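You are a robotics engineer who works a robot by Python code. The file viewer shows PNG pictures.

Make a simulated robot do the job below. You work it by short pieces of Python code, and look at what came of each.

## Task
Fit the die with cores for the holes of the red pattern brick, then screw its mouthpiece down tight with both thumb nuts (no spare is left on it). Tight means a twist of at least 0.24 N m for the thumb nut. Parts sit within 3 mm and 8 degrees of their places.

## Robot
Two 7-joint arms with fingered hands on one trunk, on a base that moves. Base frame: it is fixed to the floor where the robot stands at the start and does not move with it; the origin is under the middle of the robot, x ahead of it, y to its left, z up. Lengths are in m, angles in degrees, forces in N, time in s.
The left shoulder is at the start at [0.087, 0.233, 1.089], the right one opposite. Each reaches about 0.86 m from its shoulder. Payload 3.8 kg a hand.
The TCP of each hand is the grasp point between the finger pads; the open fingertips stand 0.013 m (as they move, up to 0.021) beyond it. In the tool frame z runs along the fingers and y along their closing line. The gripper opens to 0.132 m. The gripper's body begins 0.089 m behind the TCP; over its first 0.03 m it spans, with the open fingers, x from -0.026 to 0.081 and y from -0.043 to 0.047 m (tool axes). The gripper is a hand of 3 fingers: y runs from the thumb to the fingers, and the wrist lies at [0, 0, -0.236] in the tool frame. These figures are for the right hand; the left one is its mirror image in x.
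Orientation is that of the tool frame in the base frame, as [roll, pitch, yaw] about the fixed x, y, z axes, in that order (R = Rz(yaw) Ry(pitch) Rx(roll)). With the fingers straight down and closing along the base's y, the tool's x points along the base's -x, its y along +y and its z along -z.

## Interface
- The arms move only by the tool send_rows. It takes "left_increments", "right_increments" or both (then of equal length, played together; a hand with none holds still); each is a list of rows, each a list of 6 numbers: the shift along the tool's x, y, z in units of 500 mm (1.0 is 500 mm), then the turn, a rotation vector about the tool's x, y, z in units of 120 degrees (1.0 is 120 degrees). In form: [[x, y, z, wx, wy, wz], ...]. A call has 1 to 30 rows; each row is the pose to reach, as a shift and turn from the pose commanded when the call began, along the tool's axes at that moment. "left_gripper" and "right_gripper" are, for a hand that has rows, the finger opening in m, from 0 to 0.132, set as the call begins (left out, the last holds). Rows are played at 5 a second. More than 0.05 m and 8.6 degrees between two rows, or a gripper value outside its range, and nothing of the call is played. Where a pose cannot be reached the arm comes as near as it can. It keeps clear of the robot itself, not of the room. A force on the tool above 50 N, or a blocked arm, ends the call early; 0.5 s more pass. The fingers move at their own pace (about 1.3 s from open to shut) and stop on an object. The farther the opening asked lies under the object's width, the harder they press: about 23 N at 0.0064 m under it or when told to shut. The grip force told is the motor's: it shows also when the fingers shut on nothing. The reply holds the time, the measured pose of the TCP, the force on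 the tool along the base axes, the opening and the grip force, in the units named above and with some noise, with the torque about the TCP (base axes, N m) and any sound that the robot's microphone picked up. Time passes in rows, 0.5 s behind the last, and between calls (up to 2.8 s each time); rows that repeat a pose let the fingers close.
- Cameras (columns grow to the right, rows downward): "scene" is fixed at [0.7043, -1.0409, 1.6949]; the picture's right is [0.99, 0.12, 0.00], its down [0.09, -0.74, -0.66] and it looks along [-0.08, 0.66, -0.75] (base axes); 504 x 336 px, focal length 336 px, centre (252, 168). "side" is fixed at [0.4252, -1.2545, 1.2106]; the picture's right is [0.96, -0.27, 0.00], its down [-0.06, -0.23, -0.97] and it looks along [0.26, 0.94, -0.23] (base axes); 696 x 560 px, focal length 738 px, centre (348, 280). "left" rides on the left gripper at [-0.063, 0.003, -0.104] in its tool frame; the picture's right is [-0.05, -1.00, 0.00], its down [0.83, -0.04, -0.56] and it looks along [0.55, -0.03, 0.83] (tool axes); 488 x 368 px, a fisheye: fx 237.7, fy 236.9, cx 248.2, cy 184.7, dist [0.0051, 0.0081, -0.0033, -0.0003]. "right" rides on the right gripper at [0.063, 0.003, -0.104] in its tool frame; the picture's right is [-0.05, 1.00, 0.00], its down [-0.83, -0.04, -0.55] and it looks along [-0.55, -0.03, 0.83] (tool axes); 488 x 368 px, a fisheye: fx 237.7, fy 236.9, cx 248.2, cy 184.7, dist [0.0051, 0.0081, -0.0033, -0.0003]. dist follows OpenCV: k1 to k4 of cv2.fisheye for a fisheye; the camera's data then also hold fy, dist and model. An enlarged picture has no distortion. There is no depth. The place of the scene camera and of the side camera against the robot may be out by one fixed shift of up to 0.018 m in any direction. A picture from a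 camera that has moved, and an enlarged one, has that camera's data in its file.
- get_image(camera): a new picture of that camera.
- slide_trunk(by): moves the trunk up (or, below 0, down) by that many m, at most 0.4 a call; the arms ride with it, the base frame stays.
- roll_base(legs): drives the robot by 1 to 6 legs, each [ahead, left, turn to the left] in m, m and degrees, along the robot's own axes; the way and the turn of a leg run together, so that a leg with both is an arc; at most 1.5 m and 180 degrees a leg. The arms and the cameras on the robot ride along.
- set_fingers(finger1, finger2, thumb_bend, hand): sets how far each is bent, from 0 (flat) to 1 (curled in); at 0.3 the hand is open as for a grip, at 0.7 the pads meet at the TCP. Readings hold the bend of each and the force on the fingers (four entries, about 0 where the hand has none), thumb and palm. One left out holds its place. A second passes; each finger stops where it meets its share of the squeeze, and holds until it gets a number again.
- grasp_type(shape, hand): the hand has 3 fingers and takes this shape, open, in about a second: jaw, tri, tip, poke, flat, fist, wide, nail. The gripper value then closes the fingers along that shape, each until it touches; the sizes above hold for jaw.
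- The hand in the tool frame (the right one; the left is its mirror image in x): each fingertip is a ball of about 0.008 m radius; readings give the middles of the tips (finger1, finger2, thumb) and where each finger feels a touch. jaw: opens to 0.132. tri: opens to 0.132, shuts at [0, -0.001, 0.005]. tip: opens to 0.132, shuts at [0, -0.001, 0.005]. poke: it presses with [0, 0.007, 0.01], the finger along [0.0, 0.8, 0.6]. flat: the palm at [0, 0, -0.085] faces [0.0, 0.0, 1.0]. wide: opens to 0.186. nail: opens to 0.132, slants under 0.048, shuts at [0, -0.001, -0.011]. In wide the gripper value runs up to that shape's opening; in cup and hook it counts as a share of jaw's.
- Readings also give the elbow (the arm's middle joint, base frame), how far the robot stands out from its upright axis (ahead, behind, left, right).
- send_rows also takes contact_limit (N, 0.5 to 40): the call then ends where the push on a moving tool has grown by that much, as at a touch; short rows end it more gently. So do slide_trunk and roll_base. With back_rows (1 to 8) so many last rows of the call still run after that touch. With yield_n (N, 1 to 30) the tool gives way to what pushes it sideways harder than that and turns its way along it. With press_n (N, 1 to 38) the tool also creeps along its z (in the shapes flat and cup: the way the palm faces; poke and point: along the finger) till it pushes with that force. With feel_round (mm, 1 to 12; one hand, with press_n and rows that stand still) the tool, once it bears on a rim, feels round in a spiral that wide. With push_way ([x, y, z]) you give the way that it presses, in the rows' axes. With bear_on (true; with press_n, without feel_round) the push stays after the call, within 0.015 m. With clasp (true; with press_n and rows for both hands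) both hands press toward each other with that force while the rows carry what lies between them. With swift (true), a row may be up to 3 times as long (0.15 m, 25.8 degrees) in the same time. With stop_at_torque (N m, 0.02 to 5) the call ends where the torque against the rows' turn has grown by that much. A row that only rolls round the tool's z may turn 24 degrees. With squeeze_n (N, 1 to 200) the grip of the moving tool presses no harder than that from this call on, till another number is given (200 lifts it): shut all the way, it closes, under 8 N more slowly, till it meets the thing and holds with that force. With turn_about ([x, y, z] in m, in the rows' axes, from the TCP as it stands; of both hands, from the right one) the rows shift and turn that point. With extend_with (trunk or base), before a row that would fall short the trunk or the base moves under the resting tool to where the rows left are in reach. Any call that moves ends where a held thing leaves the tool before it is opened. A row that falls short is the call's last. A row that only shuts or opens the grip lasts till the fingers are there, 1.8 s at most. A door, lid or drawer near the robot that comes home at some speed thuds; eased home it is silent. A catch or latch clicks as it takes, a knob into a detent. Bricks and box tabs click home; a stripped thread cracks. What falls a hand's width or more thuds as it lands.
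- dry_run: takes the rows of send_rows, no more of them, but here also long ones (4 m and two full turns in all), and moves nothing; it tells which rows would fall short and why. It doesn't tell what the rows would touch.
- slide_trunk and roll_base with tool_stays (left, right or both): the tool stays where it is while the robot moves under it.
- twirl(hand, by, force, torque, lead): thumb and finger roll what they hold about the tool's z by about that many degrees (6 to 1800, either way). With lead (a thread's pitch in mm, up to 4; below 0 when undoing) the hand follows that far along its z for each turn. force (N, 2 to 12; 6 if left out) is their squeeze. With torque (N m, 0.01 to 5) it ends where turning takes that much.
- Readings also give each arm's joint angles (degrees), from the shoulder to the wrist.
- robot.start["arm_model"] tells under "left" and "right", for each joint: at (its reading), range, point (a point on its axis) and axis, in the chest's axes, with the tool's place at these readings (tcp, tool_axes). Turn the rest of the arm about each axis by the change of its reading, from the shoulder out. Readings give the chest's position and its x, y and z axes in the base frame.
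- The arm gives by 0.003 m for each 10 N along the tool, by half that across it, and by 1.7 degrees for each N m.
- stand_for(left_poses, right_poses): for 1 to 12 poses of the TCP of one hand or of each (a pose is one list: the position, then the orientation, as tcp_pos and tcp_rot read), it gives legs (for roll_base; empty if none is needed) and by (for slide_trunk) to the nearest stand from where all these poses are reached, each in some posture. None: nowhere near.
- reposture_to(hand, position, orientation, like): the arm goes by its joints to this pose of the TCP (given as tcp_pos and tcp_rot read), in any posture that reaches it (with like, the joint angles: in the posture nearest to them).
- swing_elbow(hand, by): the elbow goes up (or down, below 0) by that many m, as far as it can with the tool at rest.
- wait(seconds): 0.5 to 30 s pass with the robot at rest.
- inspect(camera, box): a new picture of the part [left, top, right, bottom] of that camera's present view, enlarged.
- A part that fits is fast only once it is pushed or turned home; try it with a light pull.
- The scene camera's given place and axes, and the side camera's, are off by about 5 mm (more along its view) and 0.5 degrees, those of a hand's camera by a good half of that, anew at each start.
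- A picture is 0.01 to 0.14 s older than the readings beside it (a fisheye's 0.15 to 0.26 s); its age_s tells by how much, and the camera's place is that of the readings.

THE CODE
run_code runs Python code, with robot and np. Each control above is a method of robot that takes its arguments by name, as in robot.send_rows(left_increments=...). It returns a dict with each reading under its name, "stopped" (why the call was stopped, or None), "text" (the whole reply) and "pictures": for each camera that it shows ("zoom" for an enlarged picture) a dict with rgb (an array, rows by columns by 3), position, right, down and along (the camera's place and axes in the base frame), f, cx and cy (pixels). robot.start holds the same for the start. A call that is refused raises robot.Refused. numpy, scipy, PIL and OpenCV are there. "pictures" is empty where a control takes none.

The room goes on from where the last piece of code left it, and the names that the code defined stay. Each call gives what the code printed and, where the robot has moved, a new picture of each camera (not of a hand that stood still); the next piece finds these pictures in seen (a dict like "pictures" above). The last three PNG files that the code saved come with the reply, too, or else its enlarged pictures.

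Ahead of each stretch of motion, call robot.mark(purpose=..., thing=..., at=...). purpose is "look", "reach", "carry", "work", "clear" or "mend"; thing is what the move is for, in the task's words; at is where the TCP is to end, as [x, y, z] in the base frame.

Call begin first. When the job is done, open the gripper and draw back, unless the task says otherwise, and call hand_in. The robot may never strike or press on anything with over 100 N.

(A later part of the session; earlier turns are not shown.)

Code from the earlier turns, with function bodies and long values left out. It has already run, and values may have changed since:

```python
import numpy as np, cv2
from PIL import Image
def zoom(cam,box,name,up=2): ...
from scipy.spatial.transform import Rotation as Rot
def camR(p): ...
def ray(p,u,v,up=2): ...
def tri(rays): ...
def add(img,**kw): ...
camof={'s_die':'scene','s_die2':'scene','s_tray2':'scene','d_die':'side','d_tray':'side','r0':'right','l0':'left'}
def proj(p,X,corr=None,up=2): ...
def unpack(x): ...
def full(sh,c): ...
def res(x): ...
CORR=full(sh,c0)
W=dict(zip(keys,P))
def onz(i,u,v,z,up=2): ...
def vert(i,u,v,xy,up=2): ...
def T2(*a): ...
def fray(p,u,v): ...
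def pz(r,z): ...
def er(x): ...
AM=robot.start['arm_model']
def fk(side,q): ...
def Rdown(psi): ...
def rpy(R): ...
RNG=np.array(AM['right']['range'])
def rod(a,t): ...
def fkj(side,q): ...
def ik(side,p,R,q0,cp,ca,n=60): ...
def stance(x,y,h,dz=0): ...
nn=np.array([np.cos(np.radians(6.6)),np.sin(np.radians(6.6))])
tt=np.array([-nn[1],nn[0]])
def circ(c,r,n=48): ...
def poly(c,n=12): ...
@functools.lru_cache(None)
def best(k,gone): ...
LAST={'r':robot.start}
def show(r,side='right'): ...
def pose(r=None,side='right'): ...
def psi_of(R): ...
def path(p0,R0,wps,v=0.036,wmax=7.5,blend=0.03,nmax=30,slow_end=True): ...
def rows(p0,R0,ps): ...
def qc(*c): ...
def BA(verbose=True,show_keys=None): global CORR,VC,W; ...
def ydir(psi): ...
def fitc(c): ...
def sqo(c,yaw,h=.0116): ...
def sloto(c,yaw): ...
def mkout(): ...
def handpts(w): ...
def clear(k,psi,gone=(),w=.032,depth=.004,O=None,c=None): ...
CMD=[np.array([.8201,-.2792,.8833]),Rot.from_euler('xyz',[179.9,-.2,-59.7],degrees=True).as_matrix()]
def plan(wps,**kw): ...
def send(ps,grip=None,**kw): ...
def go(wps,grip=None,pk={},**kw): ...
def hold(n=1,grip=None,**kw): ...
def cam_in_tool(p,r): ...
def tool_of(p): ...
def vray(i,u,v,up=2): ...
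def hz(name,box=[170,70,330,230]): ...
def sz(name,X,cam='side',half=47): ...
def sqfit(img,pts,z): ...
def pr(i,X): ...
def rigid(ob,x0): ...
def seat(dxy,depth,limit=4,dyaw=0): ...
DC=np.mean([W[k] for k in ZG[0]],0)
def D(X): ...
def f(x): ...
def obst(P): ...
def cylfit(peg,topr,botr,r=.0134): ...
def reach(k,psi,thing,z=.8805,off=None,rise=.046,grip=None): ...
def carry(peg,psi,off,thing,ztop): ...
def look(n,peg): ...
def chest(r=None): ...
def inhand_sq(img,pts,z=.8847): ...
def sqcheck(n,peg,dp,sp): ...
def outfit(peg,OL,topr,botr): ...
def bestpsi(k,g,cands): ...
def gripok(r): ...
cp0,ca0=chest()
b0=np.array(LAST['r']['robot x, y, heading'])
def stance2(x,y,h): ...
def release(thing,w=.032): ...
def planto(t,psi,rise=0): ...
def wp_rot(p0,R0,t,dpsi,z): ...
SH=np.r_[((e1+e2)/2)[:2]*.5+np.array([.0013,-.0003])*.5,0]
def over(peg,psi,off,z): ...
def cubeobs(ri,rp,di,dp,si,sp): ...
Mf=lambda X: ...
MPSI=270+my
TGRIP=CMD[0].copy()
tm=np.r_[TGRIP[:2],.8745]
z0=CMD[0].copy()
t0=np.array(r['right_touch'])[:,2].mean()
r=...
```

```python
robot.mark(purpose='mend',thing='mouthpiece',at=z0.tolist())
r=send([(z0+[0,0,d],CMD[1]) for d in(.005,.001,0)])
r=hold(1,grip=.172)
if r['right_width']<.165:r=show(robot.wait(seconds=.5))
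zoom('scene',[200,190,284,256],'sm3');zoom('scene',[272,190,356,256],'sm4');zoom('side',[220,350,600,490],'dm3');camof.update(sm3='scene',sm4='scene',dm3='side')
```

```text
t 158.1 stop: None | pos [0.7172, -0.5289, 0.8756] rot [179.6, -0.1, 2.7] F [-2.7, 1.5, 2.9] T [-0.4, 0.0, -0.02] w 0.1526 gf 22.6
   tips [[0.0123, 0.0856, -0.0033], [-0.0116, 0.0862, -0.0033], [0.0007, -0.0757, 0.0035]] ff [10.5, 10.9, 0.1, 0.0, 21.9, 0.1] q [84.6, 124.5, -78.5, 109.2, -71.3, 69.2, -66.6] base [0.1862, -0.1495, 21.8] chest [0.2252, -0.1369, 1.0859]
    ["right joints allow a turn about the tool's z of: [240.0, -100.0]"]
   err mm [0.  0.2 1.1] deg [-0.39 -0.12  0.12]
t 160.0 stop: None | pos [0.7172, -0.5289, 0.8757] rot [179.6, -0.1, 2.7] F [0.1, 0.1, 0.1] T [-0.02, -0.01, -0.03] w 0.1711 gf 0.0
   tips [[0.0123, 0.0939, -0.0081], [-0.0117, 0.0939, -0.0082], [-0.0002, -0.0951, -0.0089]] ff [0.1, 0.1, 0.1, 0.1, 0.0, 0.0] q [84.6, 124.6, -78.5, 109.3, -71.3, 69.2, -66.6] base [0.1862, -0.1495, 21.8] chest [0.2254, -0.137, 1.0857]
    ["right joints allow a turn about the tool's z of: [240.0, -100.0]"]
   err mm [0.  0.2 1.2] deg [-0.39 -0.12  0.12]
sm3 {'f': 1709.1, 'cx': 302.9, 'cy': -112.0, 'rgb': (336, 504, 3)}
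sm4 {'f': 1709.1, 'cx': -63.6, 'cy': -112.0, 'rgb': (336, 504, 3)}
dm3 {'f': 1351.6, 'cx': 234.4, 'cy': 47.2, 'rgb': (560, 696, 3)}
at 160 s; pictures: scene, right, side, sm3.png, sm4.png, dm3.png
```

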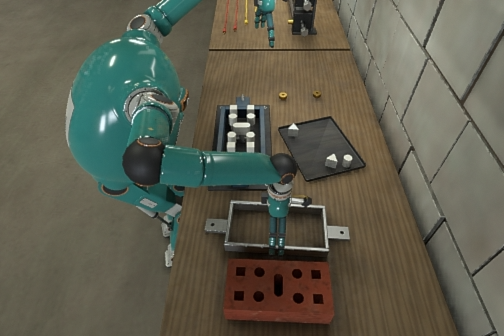

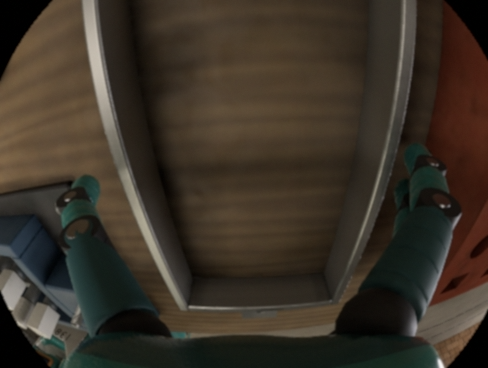

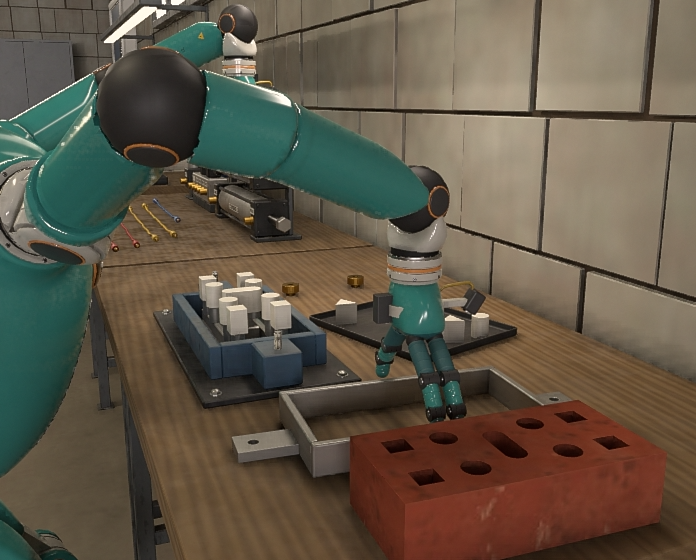

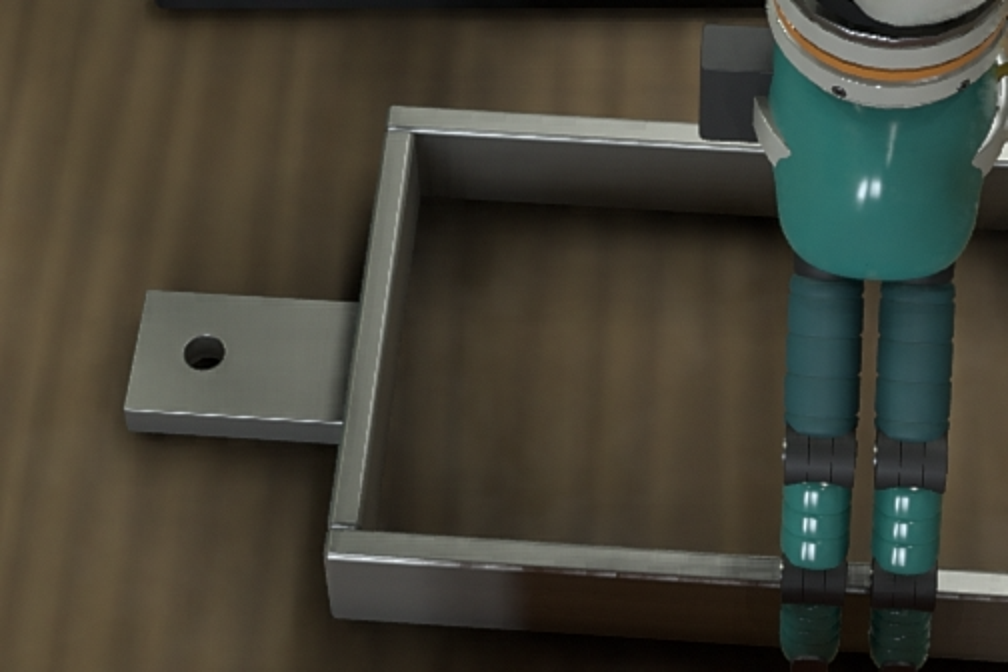

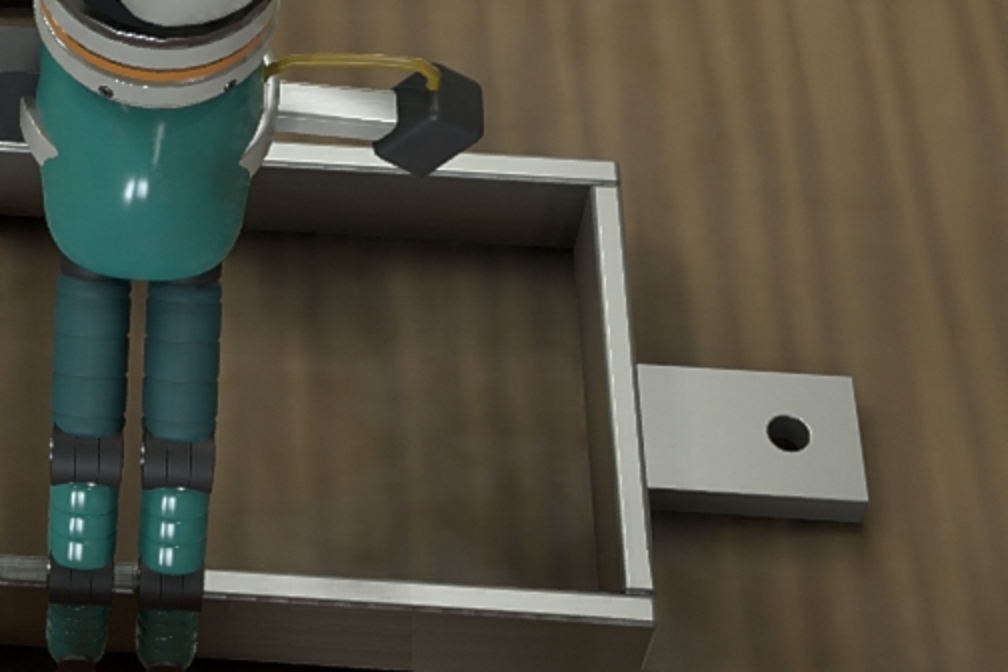

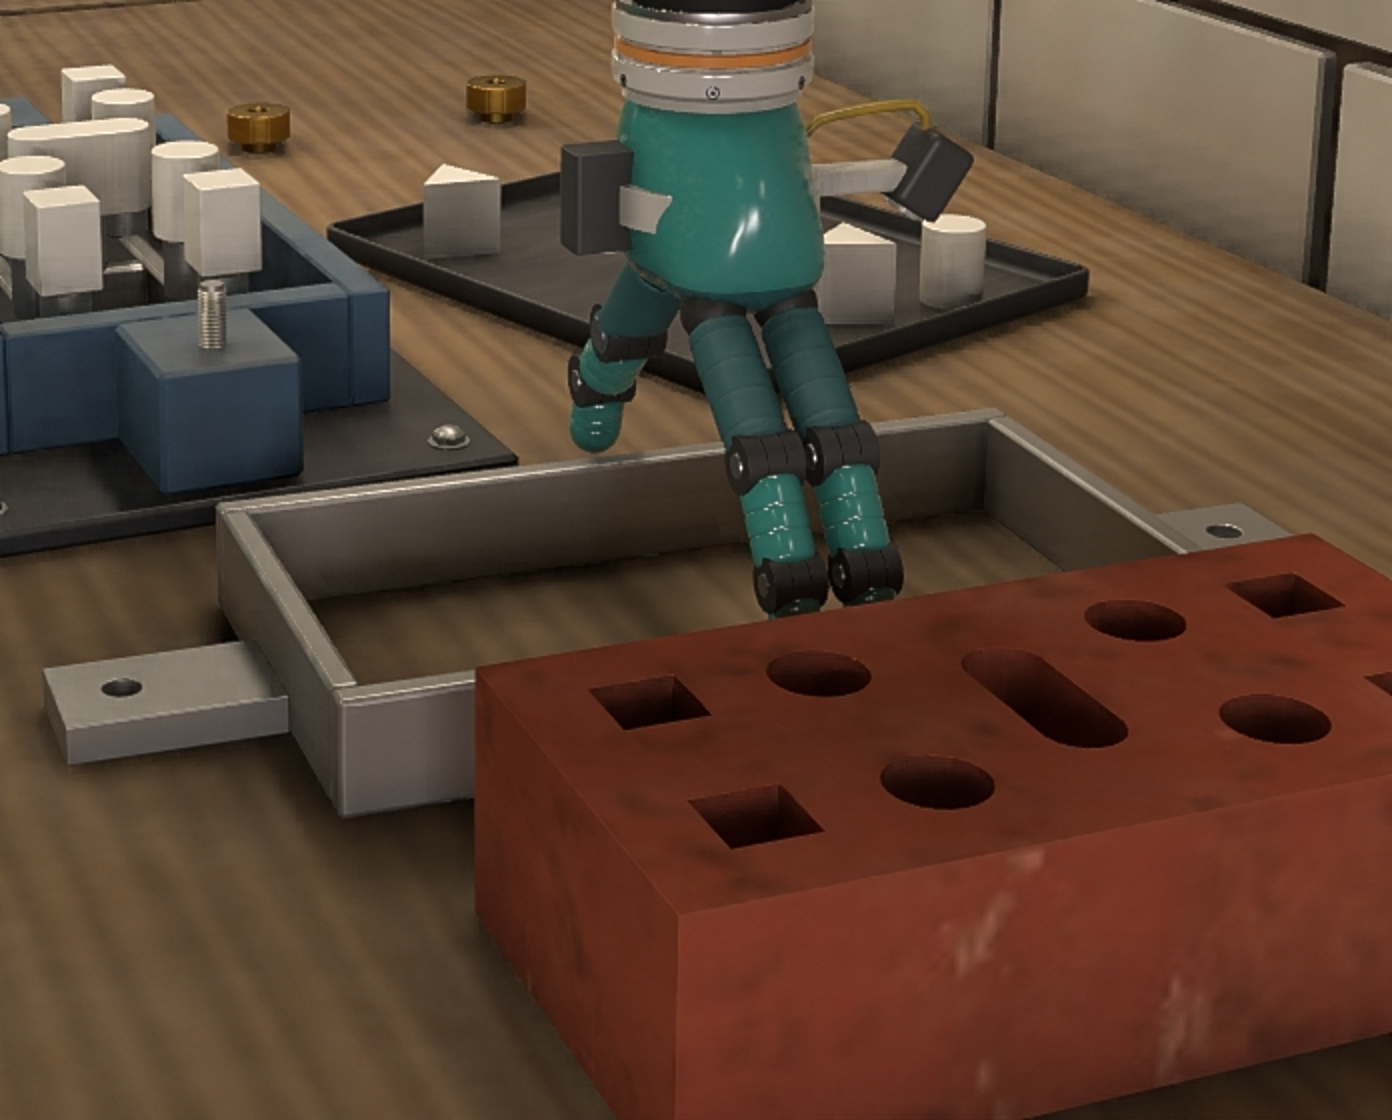

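```python
print(T2(('sm3',204,352),('dm3',121,687)))
print(T2(('sm4',789,433),('dm3',1224,531)))
print(W)
```

```text
(array([ 0.5333, -0.5405,  0.857 ]), array([0., 0.]))
(array([ 0.9034, -0.5257,  0.8576]), array([0.1, 0.1]))
{'L1': array([ 0.5303, -0.0971,  0.9206]), 'L2': array([ 0.5356, -0.1448,  0.9206]), 'L3': array([ 0.5465, -0.2397,  0.9206]), 'L4': array([ 0.552 , -0.2876,  0.9206]), 'R1': array([ 0.5919, -0.0903,  0.9208]), 'R2': array([ 0.5974, -0.1379,  0.9208]), 'R3': array([ 0.608 , -0.2332,  0.9209]), 'R4': array([ 0.6135, -0.2808,  0.9208]), 'C': array([ 0.572 , -0.1893,  0.9207]), 'SF': array([ 0.5513, -0.0048,  0.9235]), 'SN': array([ 0.5927, -0.3725,  0.9236]), 'N1': array([0.7026, 0.091 , 0.8676]), 'N2': array([0.8399, 0.1151, 0.8686]), 'cA': array([ 0.8002, -0.1324,  0.8848]), 'cB': array([ 0.8832, -0.1526,  0.8849]), 'cC': array([ 0.8266, -0.2285,  0.8849]), 'cD': array([ 0.847 , -0.2893,  0.8855]), 'cE': array([ 0.9346, -0.2553,  0.8849]), 'qA': array([ 0.8206, -0.1758,  0.8848]), 'qB': array([ 0.7833, -0.2371,  0.8846]), 'qC': array([ 0.9328, -0.1668,  0.8849]), 'qD': array([ 0.922 , -0.2134,  0.8849]), 'slot': array([ 0.8704, -0.0848,  0.8849]), 'tA0': array([ 0.7502, -0.1027,  0.8848]), 'tA1': array([ 0.7328, -0.1342,  0.8849]), 'tA2': array([ 0.7689, -0.1331,  0.8849]), 'tB0': array([ 0.8896, -0.2408,  0.8849]), 'tB1': array([ 0.8634, -0.2659,  0.8848]), 'tB2': array([ 0.8983, -0.2757,  0.885 ]), 'TD': array([ 0.8514, -0.2669,  0.9348]), 'FD': array([ 0.7877, -0.3161,  0.9306]), 'FP': array([ 0.7806, -0.3207,  0.9633]), 'TD8': array([ 0.797 , -0.2698,  0.894 ]), 'FD8': array([ 0.7449, -0.2162,  0.8899]), 'F': array([ 0.621 , -0.1525,  0.9072])}
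at 160 s; pictures: none, as the robot has not moved
```

```python
HN=T2(('sm3',204,352),('dm3',121,687))[0];HF=T2(('sm4',789,433),('dm3',1224,531))[0]
MC2=(HN+HF)/2;my2=np.degrees(np.arctan2(*(HF-HN)[[1,0]]));print(MC2,my2,np.linalg.norm(HF-HN))
print(LAST['r']['text'])
for c in ['scene','side']:
    p=robot.get_image(camera=c)['pictures'][c]
    im=Image.fromarray(p['rgb']);im.resize((im.width*2,im.height*2),Image.BICUBIC).save(c+'_now.png')
print(b0,cp0,ca0,RNG,nn,tt)
print(AM)
```

```text
[ 0.7183 -0.5331  0.8573] 2.289282513903573 0.3704598480816389
clock: 160.0
left_tcp_pos: [0.622, 0.1238, 1.1089]
left_tcp_rot: [180.0, 0.0, -158.0]
left_wrist_force: [0.0, -0.7, -0.7]
left_mean force: [0.24, -0.13, -0.23]
left_ft_torque: [0.01, -0.01, 0.03]
left_width: 0.132
left_grasp_force: 0.0
left_shape: jaw
left_bend: [0.3, 0.3, 0.3]
left_finger forces: [0.0, 0.1, 0.0, 0.0, 0.1, 0.0]
left_fingertips: [[-0.0114, 0.0732, 0.0053], [0.0123, 0.0737, 0.0052], [0.0008, -0.0753, 0.004]]
left_joint angles: [134.2, 53.2, -69.6, 82.6, -67.9, 109.2, -25.4]
left_elbow: [0.3993, 0.2928, 1.2361]
right_tcp_pos: [0.7172, -0.5289, 0.8757]
right_tcp_rot: [179.6, -0.1, 2.7]
right_wrist_force: [0.1, 0.1, 0.1]
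right_mean force: [-0.13, 0.17, -0.15]
right_ft_torque: [-0.02, -0.01, -0.03]
right_width: 0.1711
right_grasp_force: 0.0
right_shape: wide
right_bend: [0.11, 0.11, 0.0]
right_finger forces: [0.1, 0.1, 0.1, 0.1, 0.0, 0.0]
right_fingertips: [[0.0123, 0.0939, -0.0081], [-0.0117, 0.0939, -0.0082], [-0.0002, -0.0951, -0.0089]]
right_joint angles: [84.6, 124.6, -78.5, 109.3, -71.3, 69.2, -66.6]
right_elbow: [0.4496, -0.6233, 1.2101]
right joints allow a turn about the tool's z of: [240.0, -100.0]
trunk travel left (down, up): [-0.387, 0.095]
robot x, y, heading: [0.1862, -0.1495, 21.8]
stands out: [0.591, 0.28, 0.403, 0.651]
chest position: [0.2254, -0.137, 1.0857]
chest axes: [[0.8373, 0.3373, -0.4302], [-0.3737, 0.9276, 0.0], [0.3991, 0.1608, 0.9027]]
[ 0.1157 -0.0211 22.    ] [ 0.1477 -0.0095  1.0861] [[ 0.8375 -0.3724  0.3999]
 [ 0.336   0.9281  0.1605]
 [-0.431  -0.0001  0.9024]] [[ -66.  170.]
 [ -23.  147.]
 [-147.  147.]
 [   2.  144.]
 [-164.  164.]
 [-115.  115.]
 [-172.  172.]] [0.9934 0.1149] [-0.1149  0.9934]
{'left': {'at': [136.66, 53.22, -69.02, 81.49, -67.43, 110.83, -25.31], 'range': [[-66.0, 170.0], [-23.0, 147.0], [-147.0, 147.0], [2.0, 144.0], [-164.0, 164.0], [-115.0, 115.0], [-172.0, 172.0]], 'point': [[0.02, 0.1739, 0.0], [0.034, 0.2325, 0.0337], [0.0877, 0.27, 0.1048], [0.2164, 0.3306, 0.2825], [0.2509, 0.2656, 0.3497], [0.2908, 0.0946, 0.4504], [0.3156, 0.0946, 0.4013]], 'axis': [[0.0, -0.9553, -0.2955], [-0.7273, -0.2028, 0.6556], [-0.555, -0.3881, -0.7357], [0.8236, -0.1326, -0.5514], [-0.1973, 0.8446, -0.4977], [0.8071, 0.4281, 0.4065], [-0.4499, 0.0002, 0.8931]], 'slides': [False, False, False, False, False, False, False], 'tcp': [0.3972, 0.0946, 0.2394], 'tool_axes': [[-0.8931, -0.0007, -0.4499], [-0.0005, 1.0, -0.0005], [0.4499, -0.0002, -0.8931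]]}, 'right': {'at': [42.67, 139.65, 22.43, 96.42, -33.08, 112.95, 124.8], 'range': [[-66.0, 170.0], [-23.0, 147.0], [-147.0, 147.0], [2.0, 144.0], [-164.0, 164.0], [-115.0, 115.0], [-172.0, 172.0]], 'point': [[0.02, -0.1739, 0.0], [0.0338, -0.2413, 0.0052], [-0.0014, -0.308, 0.0657], [-0.0698, -0.4503, 0.2297], [-0.0315, -0.419, 0.3163], [0.0696, -0.3128, 0.4558], [0.0944, -0.3128, 0.4067]], 'axis': [[0.0, -0.9553, 0.2955], [-0.7352, -0.2003, -0.6476], [-0.3638, -0.6895, 0.6263], [-0.8092, 0.5669, 0.1541], [0.4991, 0.5251, 0.6894], [-0.5089, 0.8215, -0.2572], [0.4513, 0.0002, -0.8924]], 'slides': [False, False, False, False, False, False, False], 'tcp': [0.1762, -0.3128, 0.2449], 'tool_axes': [[-0.8924, 0.0005, -0.4513], [0.0004, 1.0, 0.0004], [0.4513, 0.0002, -0.8924]]}}
at 160 s; pictures: scene_now.png, side_now.png
```

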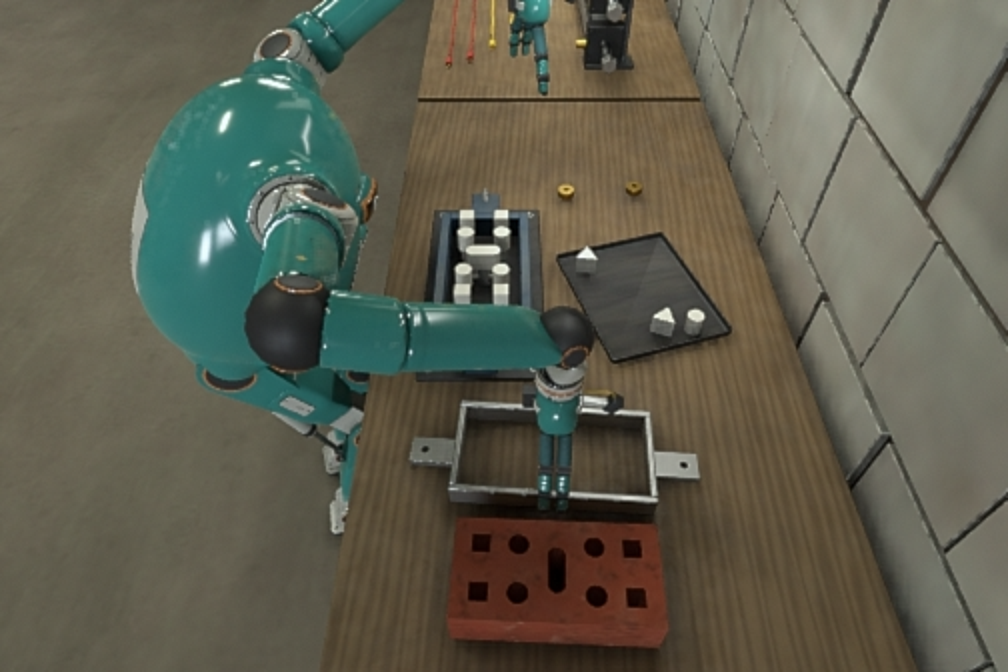

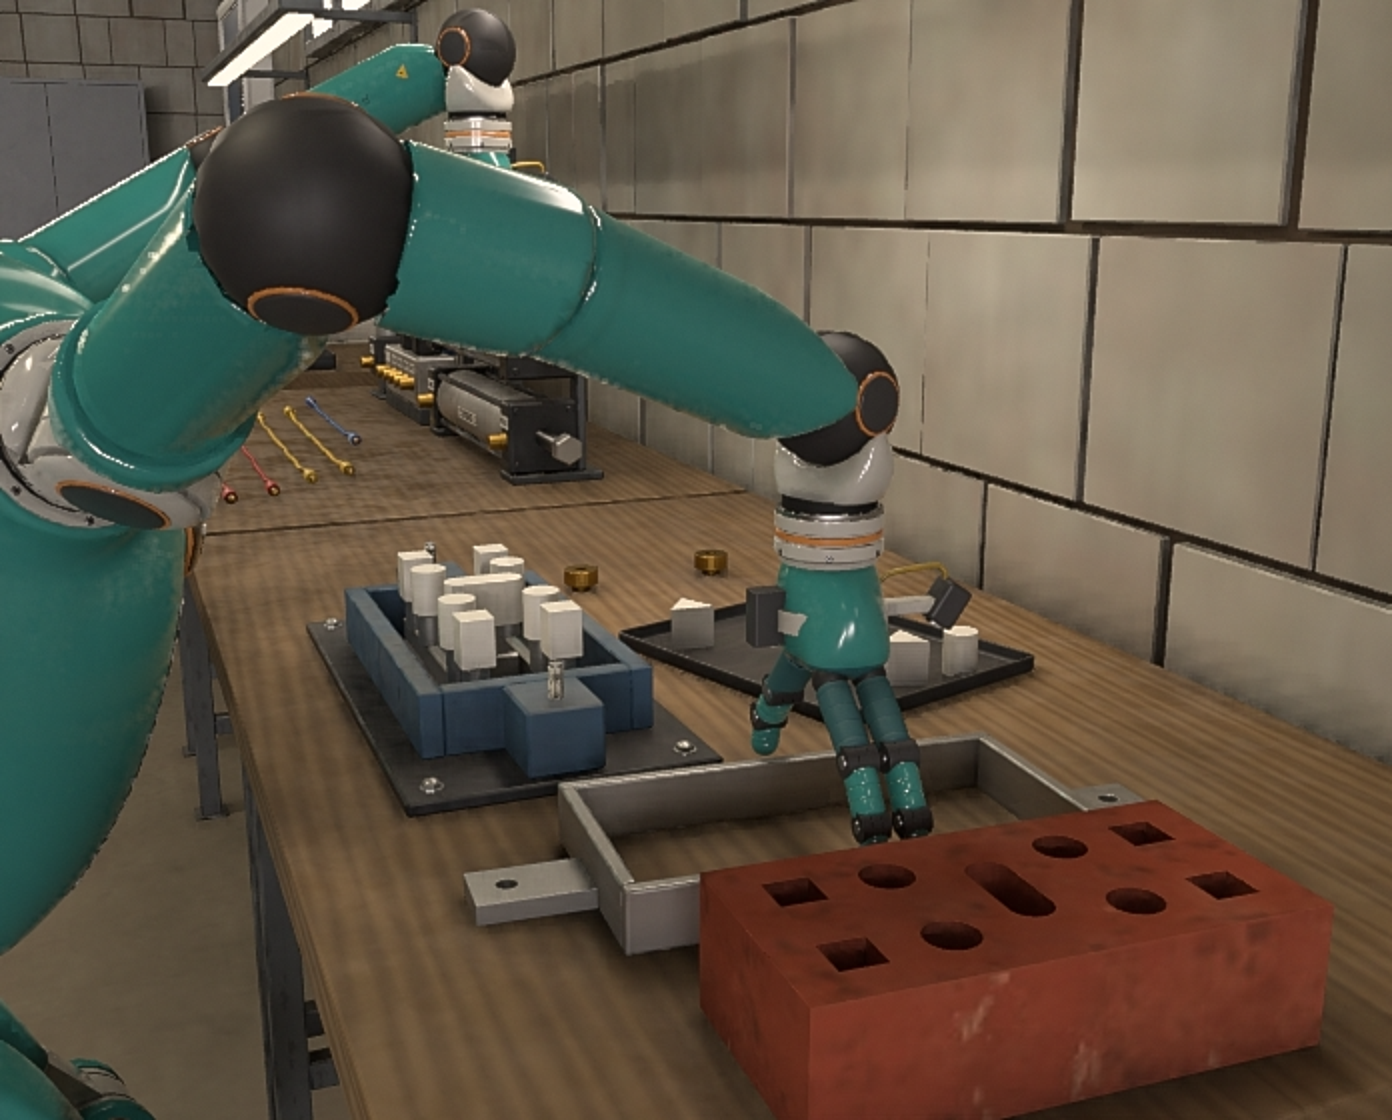

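```python
def segd(a,b,c,d):
    s=np.linspace(0,1,15)[:,None];A=a+s*(b-a);B=c+s*(d-c);return np.linalg.norm(A[:,None]-B[None],axis=2).min()
def chain(side,q,cp,ca):
    P,R,pts,J=fkj(side,q);return [cp+ca@x for x in (pts[1],pts[3],pts[5],P)]
def handsof(c,yaw,z,off=0.135):
    u=np.array([np.cos(np.radians(yaw)),np.sin(np.radians(yaw)),0]);c=np.r_[c[:2],z]
    return (c-off*u,Rdown(yaw+180)),(c+off*u,Rdown(yaw))
cpn,can=chest();bn=np.array(LAST['r']['robot x, y, heading'])
def stance3(x,y,hd):
    Rz=Rot.from_euler('z',hd-bn[2],degrees=True).as_matrix();return Rz@(cpn-[bn[0],bn[1],0])+[x,y,0],Rz@can
for st in [(0.21,-0.51,22),(0.21,-0.45,22),(0.21,-0.42,12),(0.22,-0.48,12),(0.21,-0.38,6.6)]:
    cp,ca=stance3(*st);ql=np.array(LAST['r']['left_joint angles']);qr=np.array(LAST['r']['right_joint angles'])
    print('stance',st,'n',round(float(nn@st[:2]),3))
    for s,z in [(0,0.876),(0,0.98),(.25,.98),(.5,.98),(.75,.98),(1,.98),(1,.93)]:
        c=MC2[:2]+(np.array(DC[:2])-MC2[:2])*s;yw=my2+(-83.53-my2)*s
        L,Rr=handsof(c,yw,z)
        ql,el,_=ik('left',*L,ql,cp,ca);qr,er,_=ik('right',*Rr,qr,cp,ca)
        A=chain('left',ql,cp,ca);B=chain('right',qr,cp,ca)
        dm=min(segd(A[i],A[i+1],B[j],B[j+1]) for i in range(3) for j in range(3))
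        print('  ',s,z,'L',np.round(ql),round(el,4),'R',np.round(qr),round(er,4),'clr',round(dm,3),'elb',np.round(A[1],2),np.round(B[1],2))
```

```text
stance (0.21, -0.51, 22) n 0.15
   0 0.876 L [133.  14. -86.  93. -76.  76.  85.] 0.0 R [ 111.   67.  -83.   83.  -81.   84. -120.] 0.0 clr 0.205 elb [ 0.52 -0.25  1.18] [ 0.69 -0.78  1.14]
   0 0.98 L [141.  18. -79.  90. -66.  85.  81.] 0.0 R [ 130.   68.  -95.   79.  -69.   90. -123.] 0.0 clr 0.201 elb [ 0.5  -0.25  1.23] [ 0.68 -0.77  1.21]
   0.25 0.98 L [137.  42. -80. 113. -66.  84.  57.] 0.0 R [133.  66. -96.  87. -67.  87. -93.] 0.0 clr 0.268 elb [ 0.46 -0.12  1.24] [ 0.67 -0.76  1.22]
   0.5 0.98 L [133.  64. -83. 121. -66.  85.  21.] 0.0 R [134.  63. -94.  96. -67.  86. -59.] 0.0 clr 0.27 elb [ 0.38 -0.02  1.23] [ 0.67 -0.74  1.23]
   0.75 0.98 L [131.  80. -87. 117. -68.  88. -21.] 0.0 R [136.  55. -90. 102. -66.  84. -22.] 0.0 clr 0.27 elb [0.3  0.02 1.22] [ 0.67 -0.69  1.23]
   1 0.98 L [129.  86. -91. 105. -70.  90. -61.] 0.0 R [138.  41. -86. 101. -65.  83.  13.] 0.0 clr 0.27 elb [0.27 0.03 1.21] [ 0.66 -0.61  1.24]
   1 0.93 L [124.  86. -92. 107. -74.  84. -60.] 0.0 R [133.  39. -88. 103. -71.  80.  15.] 0.0 clr 0.27 elb [0.27 0.04 1.19] [ 0.67 -0.61  1.21]
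stance (0.21, -0.45, 22) n 0.157
   0 0.876 L [135.   4. -85.  82. -74.  77.  85.] 0.0 R [ 108.   76.  -80.   89.  -81.   84. -124.] 0.0 clr 0.172 elb [ 0.52 -0.25  1.17] [ 0.67 -0.77  1.14]
   0 0.98 L [143.   8. -78.  78. -66.  86.  81.] 0.0 R [ 128.   77.  -93.   84.  -71.   91. -127.] 0.0 clr 0.17 elb [ 0.5  -0.25  1.22] [ 0.66 -0.76  1.2 ]
   0.25 0.98 L [138.  32. -79. 107. -66.  84.  62.] 0.0 R [132.  76. -95.  94. -69.  88. -96.] 0.0 clr 0.265 elb [ 0.48 -0.11  1.24] [ 0.66 -0.75  1.22]
   0.5 0.98 L [135.  55. -81. 119. -66.  84.  30.] 0.0 R [133.  73. -93. 104. -68.  87. -61.] 0.0 clr 0.27 elb [ 0.42 -0.    1.23] [ 0.66 -0.74  1.22]
   0.75 0.98 L [132.  72. -85. 120. -67.  87. -10.] 0.0 R [135.  66. -89. 112. -67.  85. -23.] 0.0 clr 0.27 elb [0.34 0.06 1.22] [ 0.67 -0.69  1.23]
   1 0.98 L [130.  82. -89. 111. -69.  89. -50.] 0.0 R [137.  51. -84. 113. -66.  83.  15.] 0.0 clr 0.27 elb [0.29 0.09 1.21] [ 0.67 -0.61  1.24]
   1 0.93 L [125.  82. -91. 114. -74.  83. -49.] 0.0 R [132.  49. -87. 116. -72.  79.  18.] 0.0 clr 0.27 elb [0.3  0.09 1.2 ] [ 0.68 -0.6   1.21]
stance (0.21, -0.42, 12) n 0.16
   0 0.876 L [134.  10. -87.  86. -74.  77.  92.] 0.0 R [ 112.   63.  -83.   78.  -81.   85. -130.] 0.0 clr 0.171 elb [ 0.55 -0.25  1.17] [ 0.65 -0.74  1.14]
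   0 0.98 L [142.  13. -79.  82. -66.  86.  89.] 0.0 R [ 130.   63.  -95.   74.  -69.   90. -134.] 0.0 clr 0.166 elb [ 0.54 -0.24  1.23] [ 0.63 -0.73  1.21]
   0.25 0.98 L [138.  37. -79. 111. -66.  84.  72.] 0.0 R [ 133.   64.  -97.   84.  -67.   87. -103.] 0.0 clr 0.257 elb [ 0.53 -0.11  1.24] [ 0.63 -0.73  1.22]
   0.5 0.98 L [134.  61. -79. 127. -65.  85.  41.] 0.0 R [135.  62. -94.  96. -67.  85. -68.] 0.0 clr 0.27 elb [0.47 0.02 1.23] [ 0.63 -0.72  1.23]
   0.75 0.98 L [130.  83. -81. 129. -66.  88.  -0.] 0.0 R [136.  57. -89. 106. -66.  84. -30.] 0.0 clr 0.27 elb [0.38 0.09 1.21] [ 0.63 -0.69  1.24]
   1 0.98 L [126.  95. -83. 122. -69.  91. -42.] 0.0 R [137.  44. -84. 109. -66.  83.   8.] 0.0 clr 0.27 elb [0.32 0.12 1.2 ] [ 0.64 -0.62  1.24]
   1 0.93 L [120.  95. -85. 125. -74.  85. -41.] 0.0 R [133.  42. -86. 111. -72.  79.  11.] 0.0 clr 0.27 elb [0.32 0.13 1.19] [ 0.65 -0.61  1.21]
stance (0.22, -0.48, 12) n 0.163
   0 0.876 L [132.  20. -87. 100. -76.  75.  95.] 0.0 R [ 115.   55.  -85.   76.  -80.   84. -125.] 0.0 clr 0.2 elb [ 0.57 -0.25  1.18] [ 0.67 -0.76  1.14]
   0 0.98 L [140.  24. -80.  96. -66.  84.  91.] 0.0 R [ 131.   56.  -95.   71.  -68.   89. -129.] 0.0 clr 0.193 elb [ 0.55 -0.24  1.23] [ 0.65 -0.75  1.21]
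   0.25 0.98 L [136.  48. -79. 120. -66.  84.  69.] 0.0 R [134.  55. -96.  81. -66.  86. -98.] 0.0 clr 0.263 elb [ 0.52 -0.11  1.24] [ 0.65 -0.74  1.22]
   0.5 0.98 L [131.  73. -79. 131. -65.  86.  33.] 0.0 R [136.  53. -93.  91. -66.  85. -64.] 0.0 clr 0.27 elb [0.43 0.   1.22] [ 0.65 -0.73  1.23]
   0.75 0.98 L [126.  93. -80. 129. -67.  91. -11.] 0.0 R [137.  46. -89.  98. -65.  84. -27.] 0.0 clr 0.27 elb [0.34 0.06 1.2 ] [ 0.65 -0.69  1.24]
   1 0.98 L [121. 103. -81. 118. -70.  93. -53.] 0.0 R [139.  33. -84.  98. -65.  83.   8.] 0.0 clr 0.27 elb [0.29 0.07 1.19] [ 0.64 -0.62  1.24]
   1 0.93 L [114. 103. -82. 121. -75.  86. -52.] 0.0 R [134.  32. -86. 101. -71.  80.  11.] 0.0 clr 0.27 elb [0.29 0.07 1.18] [ 0.65 -0.61  1.21]
stance (0.21, -0.38, 6.6) n 0.165
   0 0.876 L [134.   9. -87.  82. -74.  77.  95.] 0.0 R [ 113.   58.  -84.   73.  -80.   85. -137.] 0.0 clr 0.155 elb [ 0.57 -0.25  1.17] [ 0.63 -0.72  1.13]
   0 0.98 L [142.  12. -80.  78. -65.  86.  91.] 0.0 R [ 129.   59.  -95.   68.  -69.   90. -140.] 0.0 clr 0.148 elb [ 0.55 -0.24  1.22] [ 0.61 -0.71  1.2 ]
   0.25 0.98 L [138.  36. -79. 110. -66.  84.  77.] 0.0 R [ 133.   60.  -97.   80.  -66.   87. -109.] 0.0 clr 0.247 elb [ 0.56 -0.1   1.24] [ 0.6  -0.71  1.22]
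   0.5 0.98 L [134.  60. -78. 128. -65.  85.  49.] 0.0 R [135.  60. -94.  94. -66.  85. -73.] 0.0 clr 0.27 elb [0.51 0.02 1.23] [ 0.6  -0.71  1.23]
   0.75 0.98 L [129.  83. -78. 133. -65.  88.   9.] 0.0 R [136.  56. -89. 106. -66.  84. -35.] 0.0 clr 0.27 elb [0.43 0.12 1.21] [ 0.61 -0.69  1.24]
   1 0.98 L [123.  99. -78. 129. -67.  92. -33.] 0.0 R [137.  45. -83. 111. -66.  83.   4.] 0.0 clr 0.27 elb [0.35 0.16 1.2 ] [ 0.62 -0.62  1.24]
   1 0.93 L [116.  99. -80. 132. -74.  85. -32.] 0.0 R [133.  43. -86. 113. -72.  79.   7.] 0.0 clr 0.27 elb [0.35 0.16 1.18] [ 0.63 -0.62  1.21]
at 160 s; pictures: none, as the robot has not moved
```

```python
u2=np.array([np.cos(np.radians(my2)),np.sin(np.radians(my2)),0])
GR=np.r_[MC2[:2]+0.135*u2[:2]+np.array(SH)[:2],0.95]
wps=[(np.array([0.7172,-0.529,0.945]),Rdown(272.6)),(np.array([0.785,-0.529,0.955]),Rdown(317.5)),(GR,Rdown(360+my2))]
rw,ps=plan(wps)
print(len(rw));print(np.round([np.r_[p,psi_of(R)] for p,R in ps],3))
print(robot.dry_run(right_increments=rw)['text'])
```

```text
16
[[  0.717  -0.529   0.885 272.586]
 [  0.717  -0.529   0.915 272.593]
 [  0.72   -0.529   0.94  274.708]
 [  0.73   -0.529   0.947 280.96 ]
 [  0.741  -0.529   0.948 288.099]
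 [  0.752  -0.529   0.95  295.426]
 [  0.763  -0.529   0.952 302.753]
 [  0.774  -0.529   0.953 310.079]
 [  0.785  -0.529   0.954 317.409]
 [  0.796  -0.529   0.954 324.745]
 [  0.808  -0.529   0.953 332.085]
 [  0.819  -0.529   0.953 339.236]
 [  0.83   -0.529   0.952 346.575]
 [  0.841  -0.529   0.951 353.915]
 [  0.851  -0.529   0.95    0.176]
 [  0.854  -0.529   0.95    2.289]]
every row is in reach
right fingertips at the last pose, as now bent (base frame): [[0.948, -0.512, 0.958], [0.949, -0.536, 0.958], [0.759, -0.531, 0.959]]
at 160 s; pictures: scene, side
```

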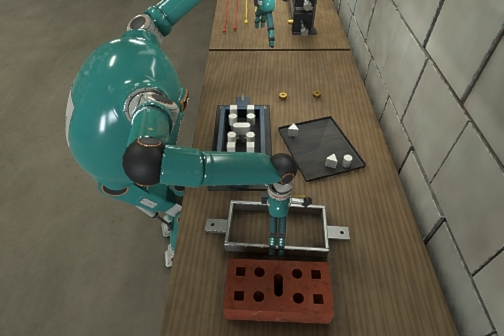

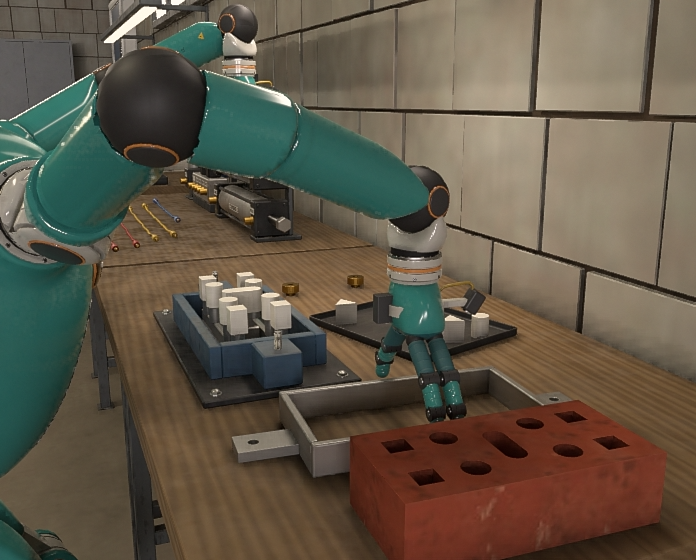

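```python
robot.mark(purpose='reach',thing='mouthpiece',at=[float(GR[0]),float(GR[1]),0.881])
r=send(ps)
r=show(robot.grasp_type(shape='jaw',hand='right'))
b=np.array(r['robot x, y, heading']);a=np.radians(b[2]);d=np.array([0.21,-0.50])-b[:2]
leg=[float(d@[np.cos(a),np.sin(a)]),float(d@[-np.sin(a),np.cos(a)]),0.0];print(leg)
if not r['stopped']:
    r=show(robot.roll_base(legs=[leg],tool_stays='right'));show(r,'left')
```

```text
t 163.7 stop: None | pos [0.854, -0.5275, 0.9495] rot [-179.9, 0.0, 92.4] F [-0.5, 0.3, 0.1] T [-0.03, -0.01, -0.02] w 0.1708 gf 0.1
   tips [[0.0122, 0.0936, -0.0066], [-0.0117, 0.0939, -0.0082], [-0.0002, -0.0951, -0.0089]] ff [0.0, 0.0, 0.0, 0.0, 0.1, 0.1] q [89.6, 100.4, -62.5, 69.8, -78.1, 94.1, -166.6] base [0.1862, -0.1495, 21.8] chest [0.2252, -0.1373, 1.091]
    ["right joints allow a turn about the tool's z of: [340.0, 0.0]"]
   err mm [-0.2  1.  -0.5] deg [-0.    0.1   0.11]
t 164.6 stop: None | pos [0.8539, -0.5276, 0.9495] rot [-179.8, 0.1, 92.3] F [0.5, -0.5, -0.2] T [0.01, 0.0, -0.01] w 0.1317 gf 0.1
   tips [[0.0123, 0.0745, 0.0045], [-0.0119, 0.075, 0.0055], [-0.0001, -0.0762, 0.0038]] ff [0.0, 0.0, 0.0, 0.1, 0.0, 0.1] q [89.6, 100.4, -62.5, 69.9, -78.1, 94.0, -166.5] base [0.1862, -0.1495, 21.8] chest [0.2251, -0.1374, 1.091]
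[-0.10806646368059158, -0.3342728368078558, 0.0]
t 172.1 stop: None | pos [0.8517, -0.5221, 0.9506] rot [-179.9, 0.1, 92.4] F [-0.4, -0.9, -0.1] T [0.01, 0.02, 0.0] w 0.1316 gf 0.1
   tips [[0.0123, 0.0745, 0.0045], [-0.013, 0.0736, 0.0043], [0.001, -0.075, 0.0045]] ff [0.0, 0.0, 0.0, 0.0, 0.0, 0.0] q [108.3, 66.8, -65.5, 81.2, -84.5, 99.3, -120.5] base [0.2114, -0.4954, 22.0] chest [0.2453, -0.4838, 1.0866]
t 172.1 stop: None | pos [0.6429, -0.2215, 1.11] rot [-180.0, 0.0, -157.9] F [0.4, -0.2, 0.3] T [-0.01, 0.03, 0.01] w 0.132 gf 0.1
   tips [[-0.0114, 0.0732, 0.0053], [0.0123, 0.0737, 0.0052], [0.0008, -0.0753, 0.004]] ff [0.0, 0.1, 0.0, 0.0, 0.1, 0.0] q [134.2, 53.3, -69.8, 82.7, -67.8, 108.9, -25.5] base [0.2114, -0.4954, 22.0] chest [0.2453, -0.4838, 1.0866]
at 172 s; pictures: scene, right, left, side
```

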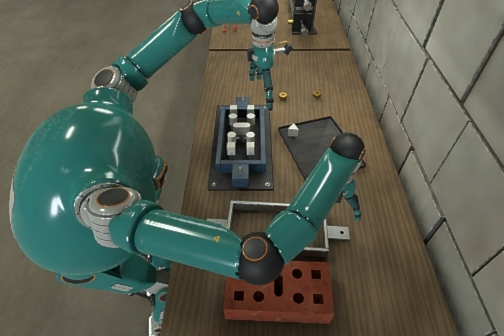

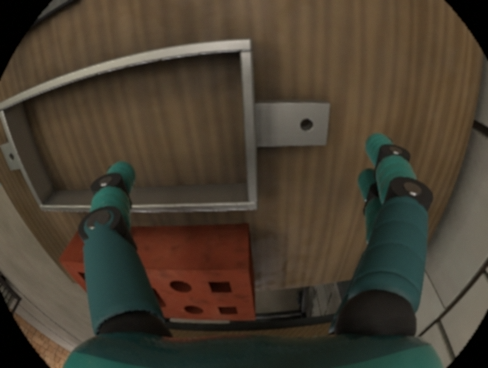

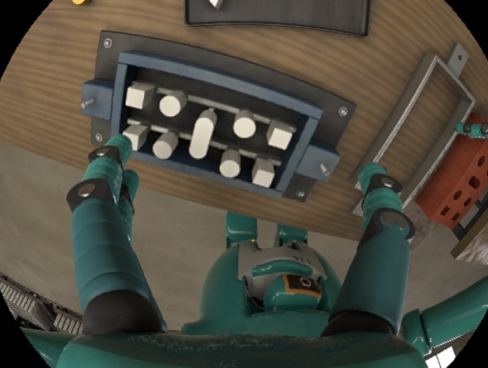

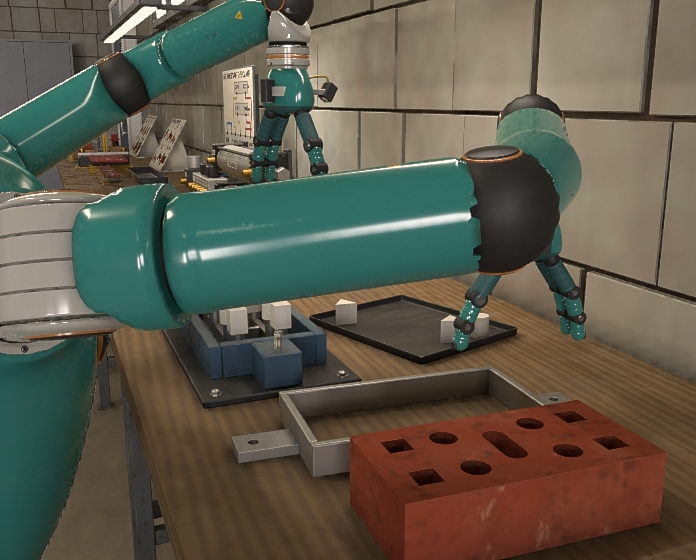

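```python
print(CORR, SH, list(VC.keys()))
hz('m1',[220,30,360,220])
zoom('left',[50,60,370,230],'lm1');camof['lm1']='left'
```

```text
{'scene': array([ 0.0065,  0.0061, -0.0022,  0.0034, -0.0008,  0.0074]), 'side': array([ 0.0095,  0.0027, -0.0067, -0.0016,  0.0031, -0.0009]), 'right': array([-0.0004, -0.0013, -0.0003,  0.0017,  0.0044, -0.0006]), 'left': array([ 0.0018,  0.0006, -0.0009, -0.0005, -0.002 , -0.0006])} [ 0.001  -0.0008  0.    ] ['d10', 'd2', 'd6', 'd8b', 'd8c', 'd_die', 'd_tray', 'l0', 'r0', 'r10', 'r1_die', 'r1_tray', 'r2', 'r6', 'r9', 's10', 's2', 's6', 's8', 's8c', 's_die', 's_die2', 's_tray2']
m1 {'f': 488.9, 'cx': 130.6, 'cy': 408.6, 'rgb': (488, 488, 3)}
lm1 {'f': 259.7, 'cx': 325.3, 'cy': 313.5, 'rgb': (488, 488, 3)}
at 172 s; pictures: m1.png, lm1.png
```

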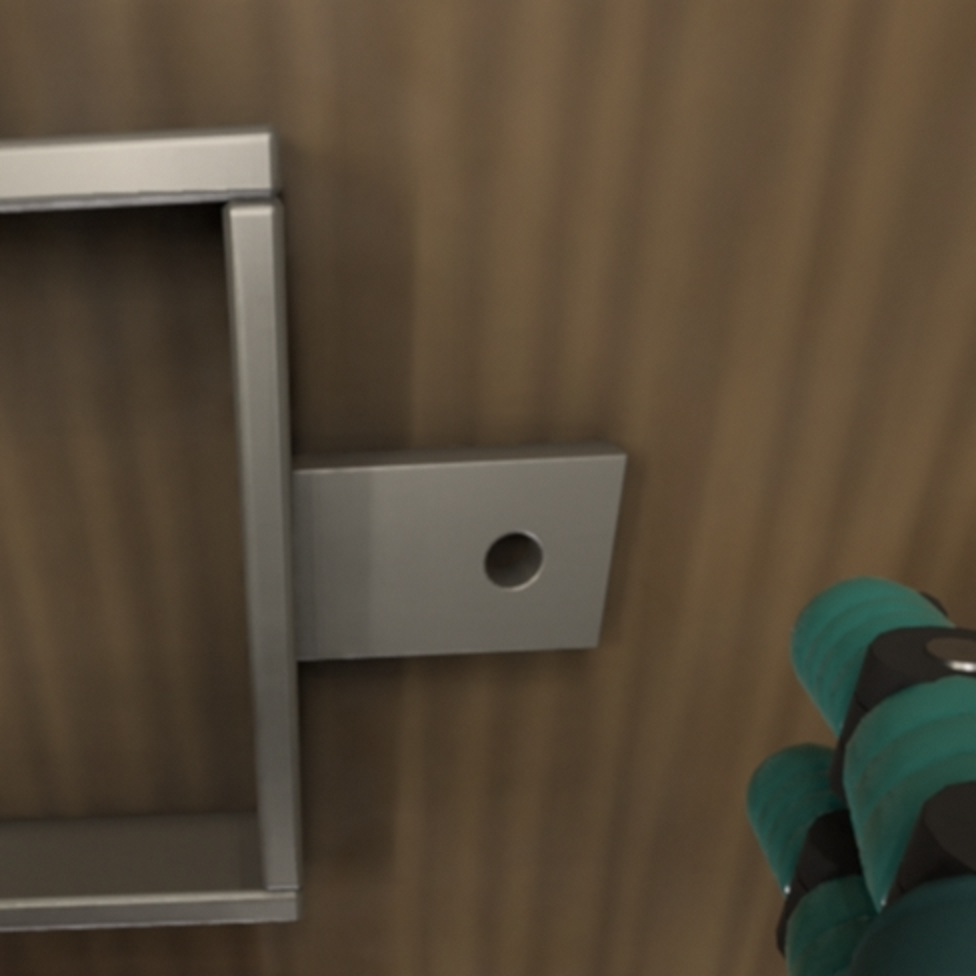

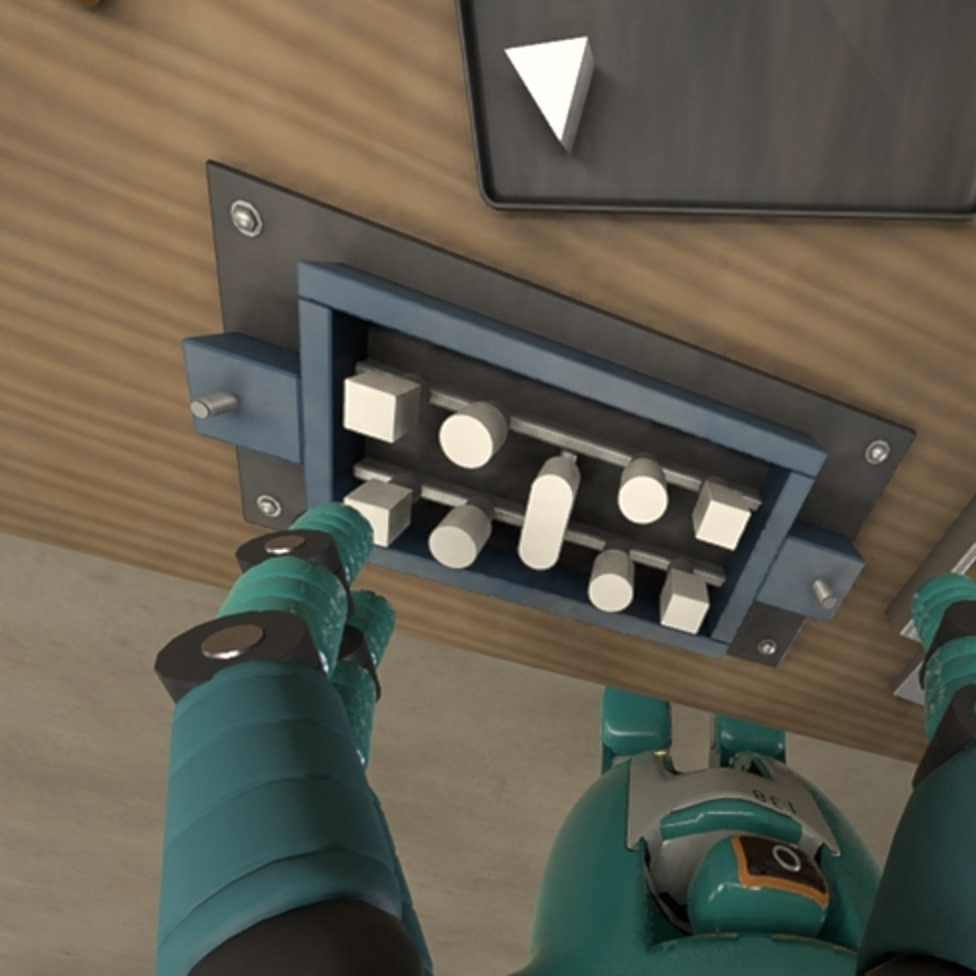

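```python
print('HF',HF,'seen',onz('m1',514,560.5,0.857),onz('m1',514,560.5,0.861))
for nm,uv in [('cA',(272,132)),('cB',(299,919))]: print(nm,onz('m1',*uv,0.8804),onz('m1',*uv,0.8845))
print('SF',W['SF'],onz('lm1',199,409,0.9236),onz('lm1',199,409,0.9276))
print('SN',W['SN'],onz('lm1',829,600,0.9236),onz('lm1',829,600,0.9276))
print('C',W['C'],onz('lm1',545,521,0.9355),onz('lm1',545,521,0.9395))
```

```text
HF [ 0.9034 -0.5257  0.8576] seen [ 0.9028 -0.5267  0.857 ] [ 0.9017 -0.5253  0.861 ]
cA [ 0.853  -0.4548  0.8804] [ 0.8529 -0.4549  0.8845]
cB [ 0.8589 -0.6019  0.8804] [ 0.8587 -0.5985  0.8845]
SF [ 0.5513 -0.0048  0.9235] [ 0.5475 -0.0066  0.9236] [ 0.5496 -0.0092  0.9276]
SN [ 0.5927 -0.3725  0.9236] [ 0.5911 -0.3738  0.9236] [ 0.5926 -0.3713  0.9276]
C [ 0.572  -0.1893  0.9207] [ 0.5704 -0.1904  0.9355] [ 0.5723 -0.1905  0.9395]
at 172 s; pictures: none, as the robot has not moved
```

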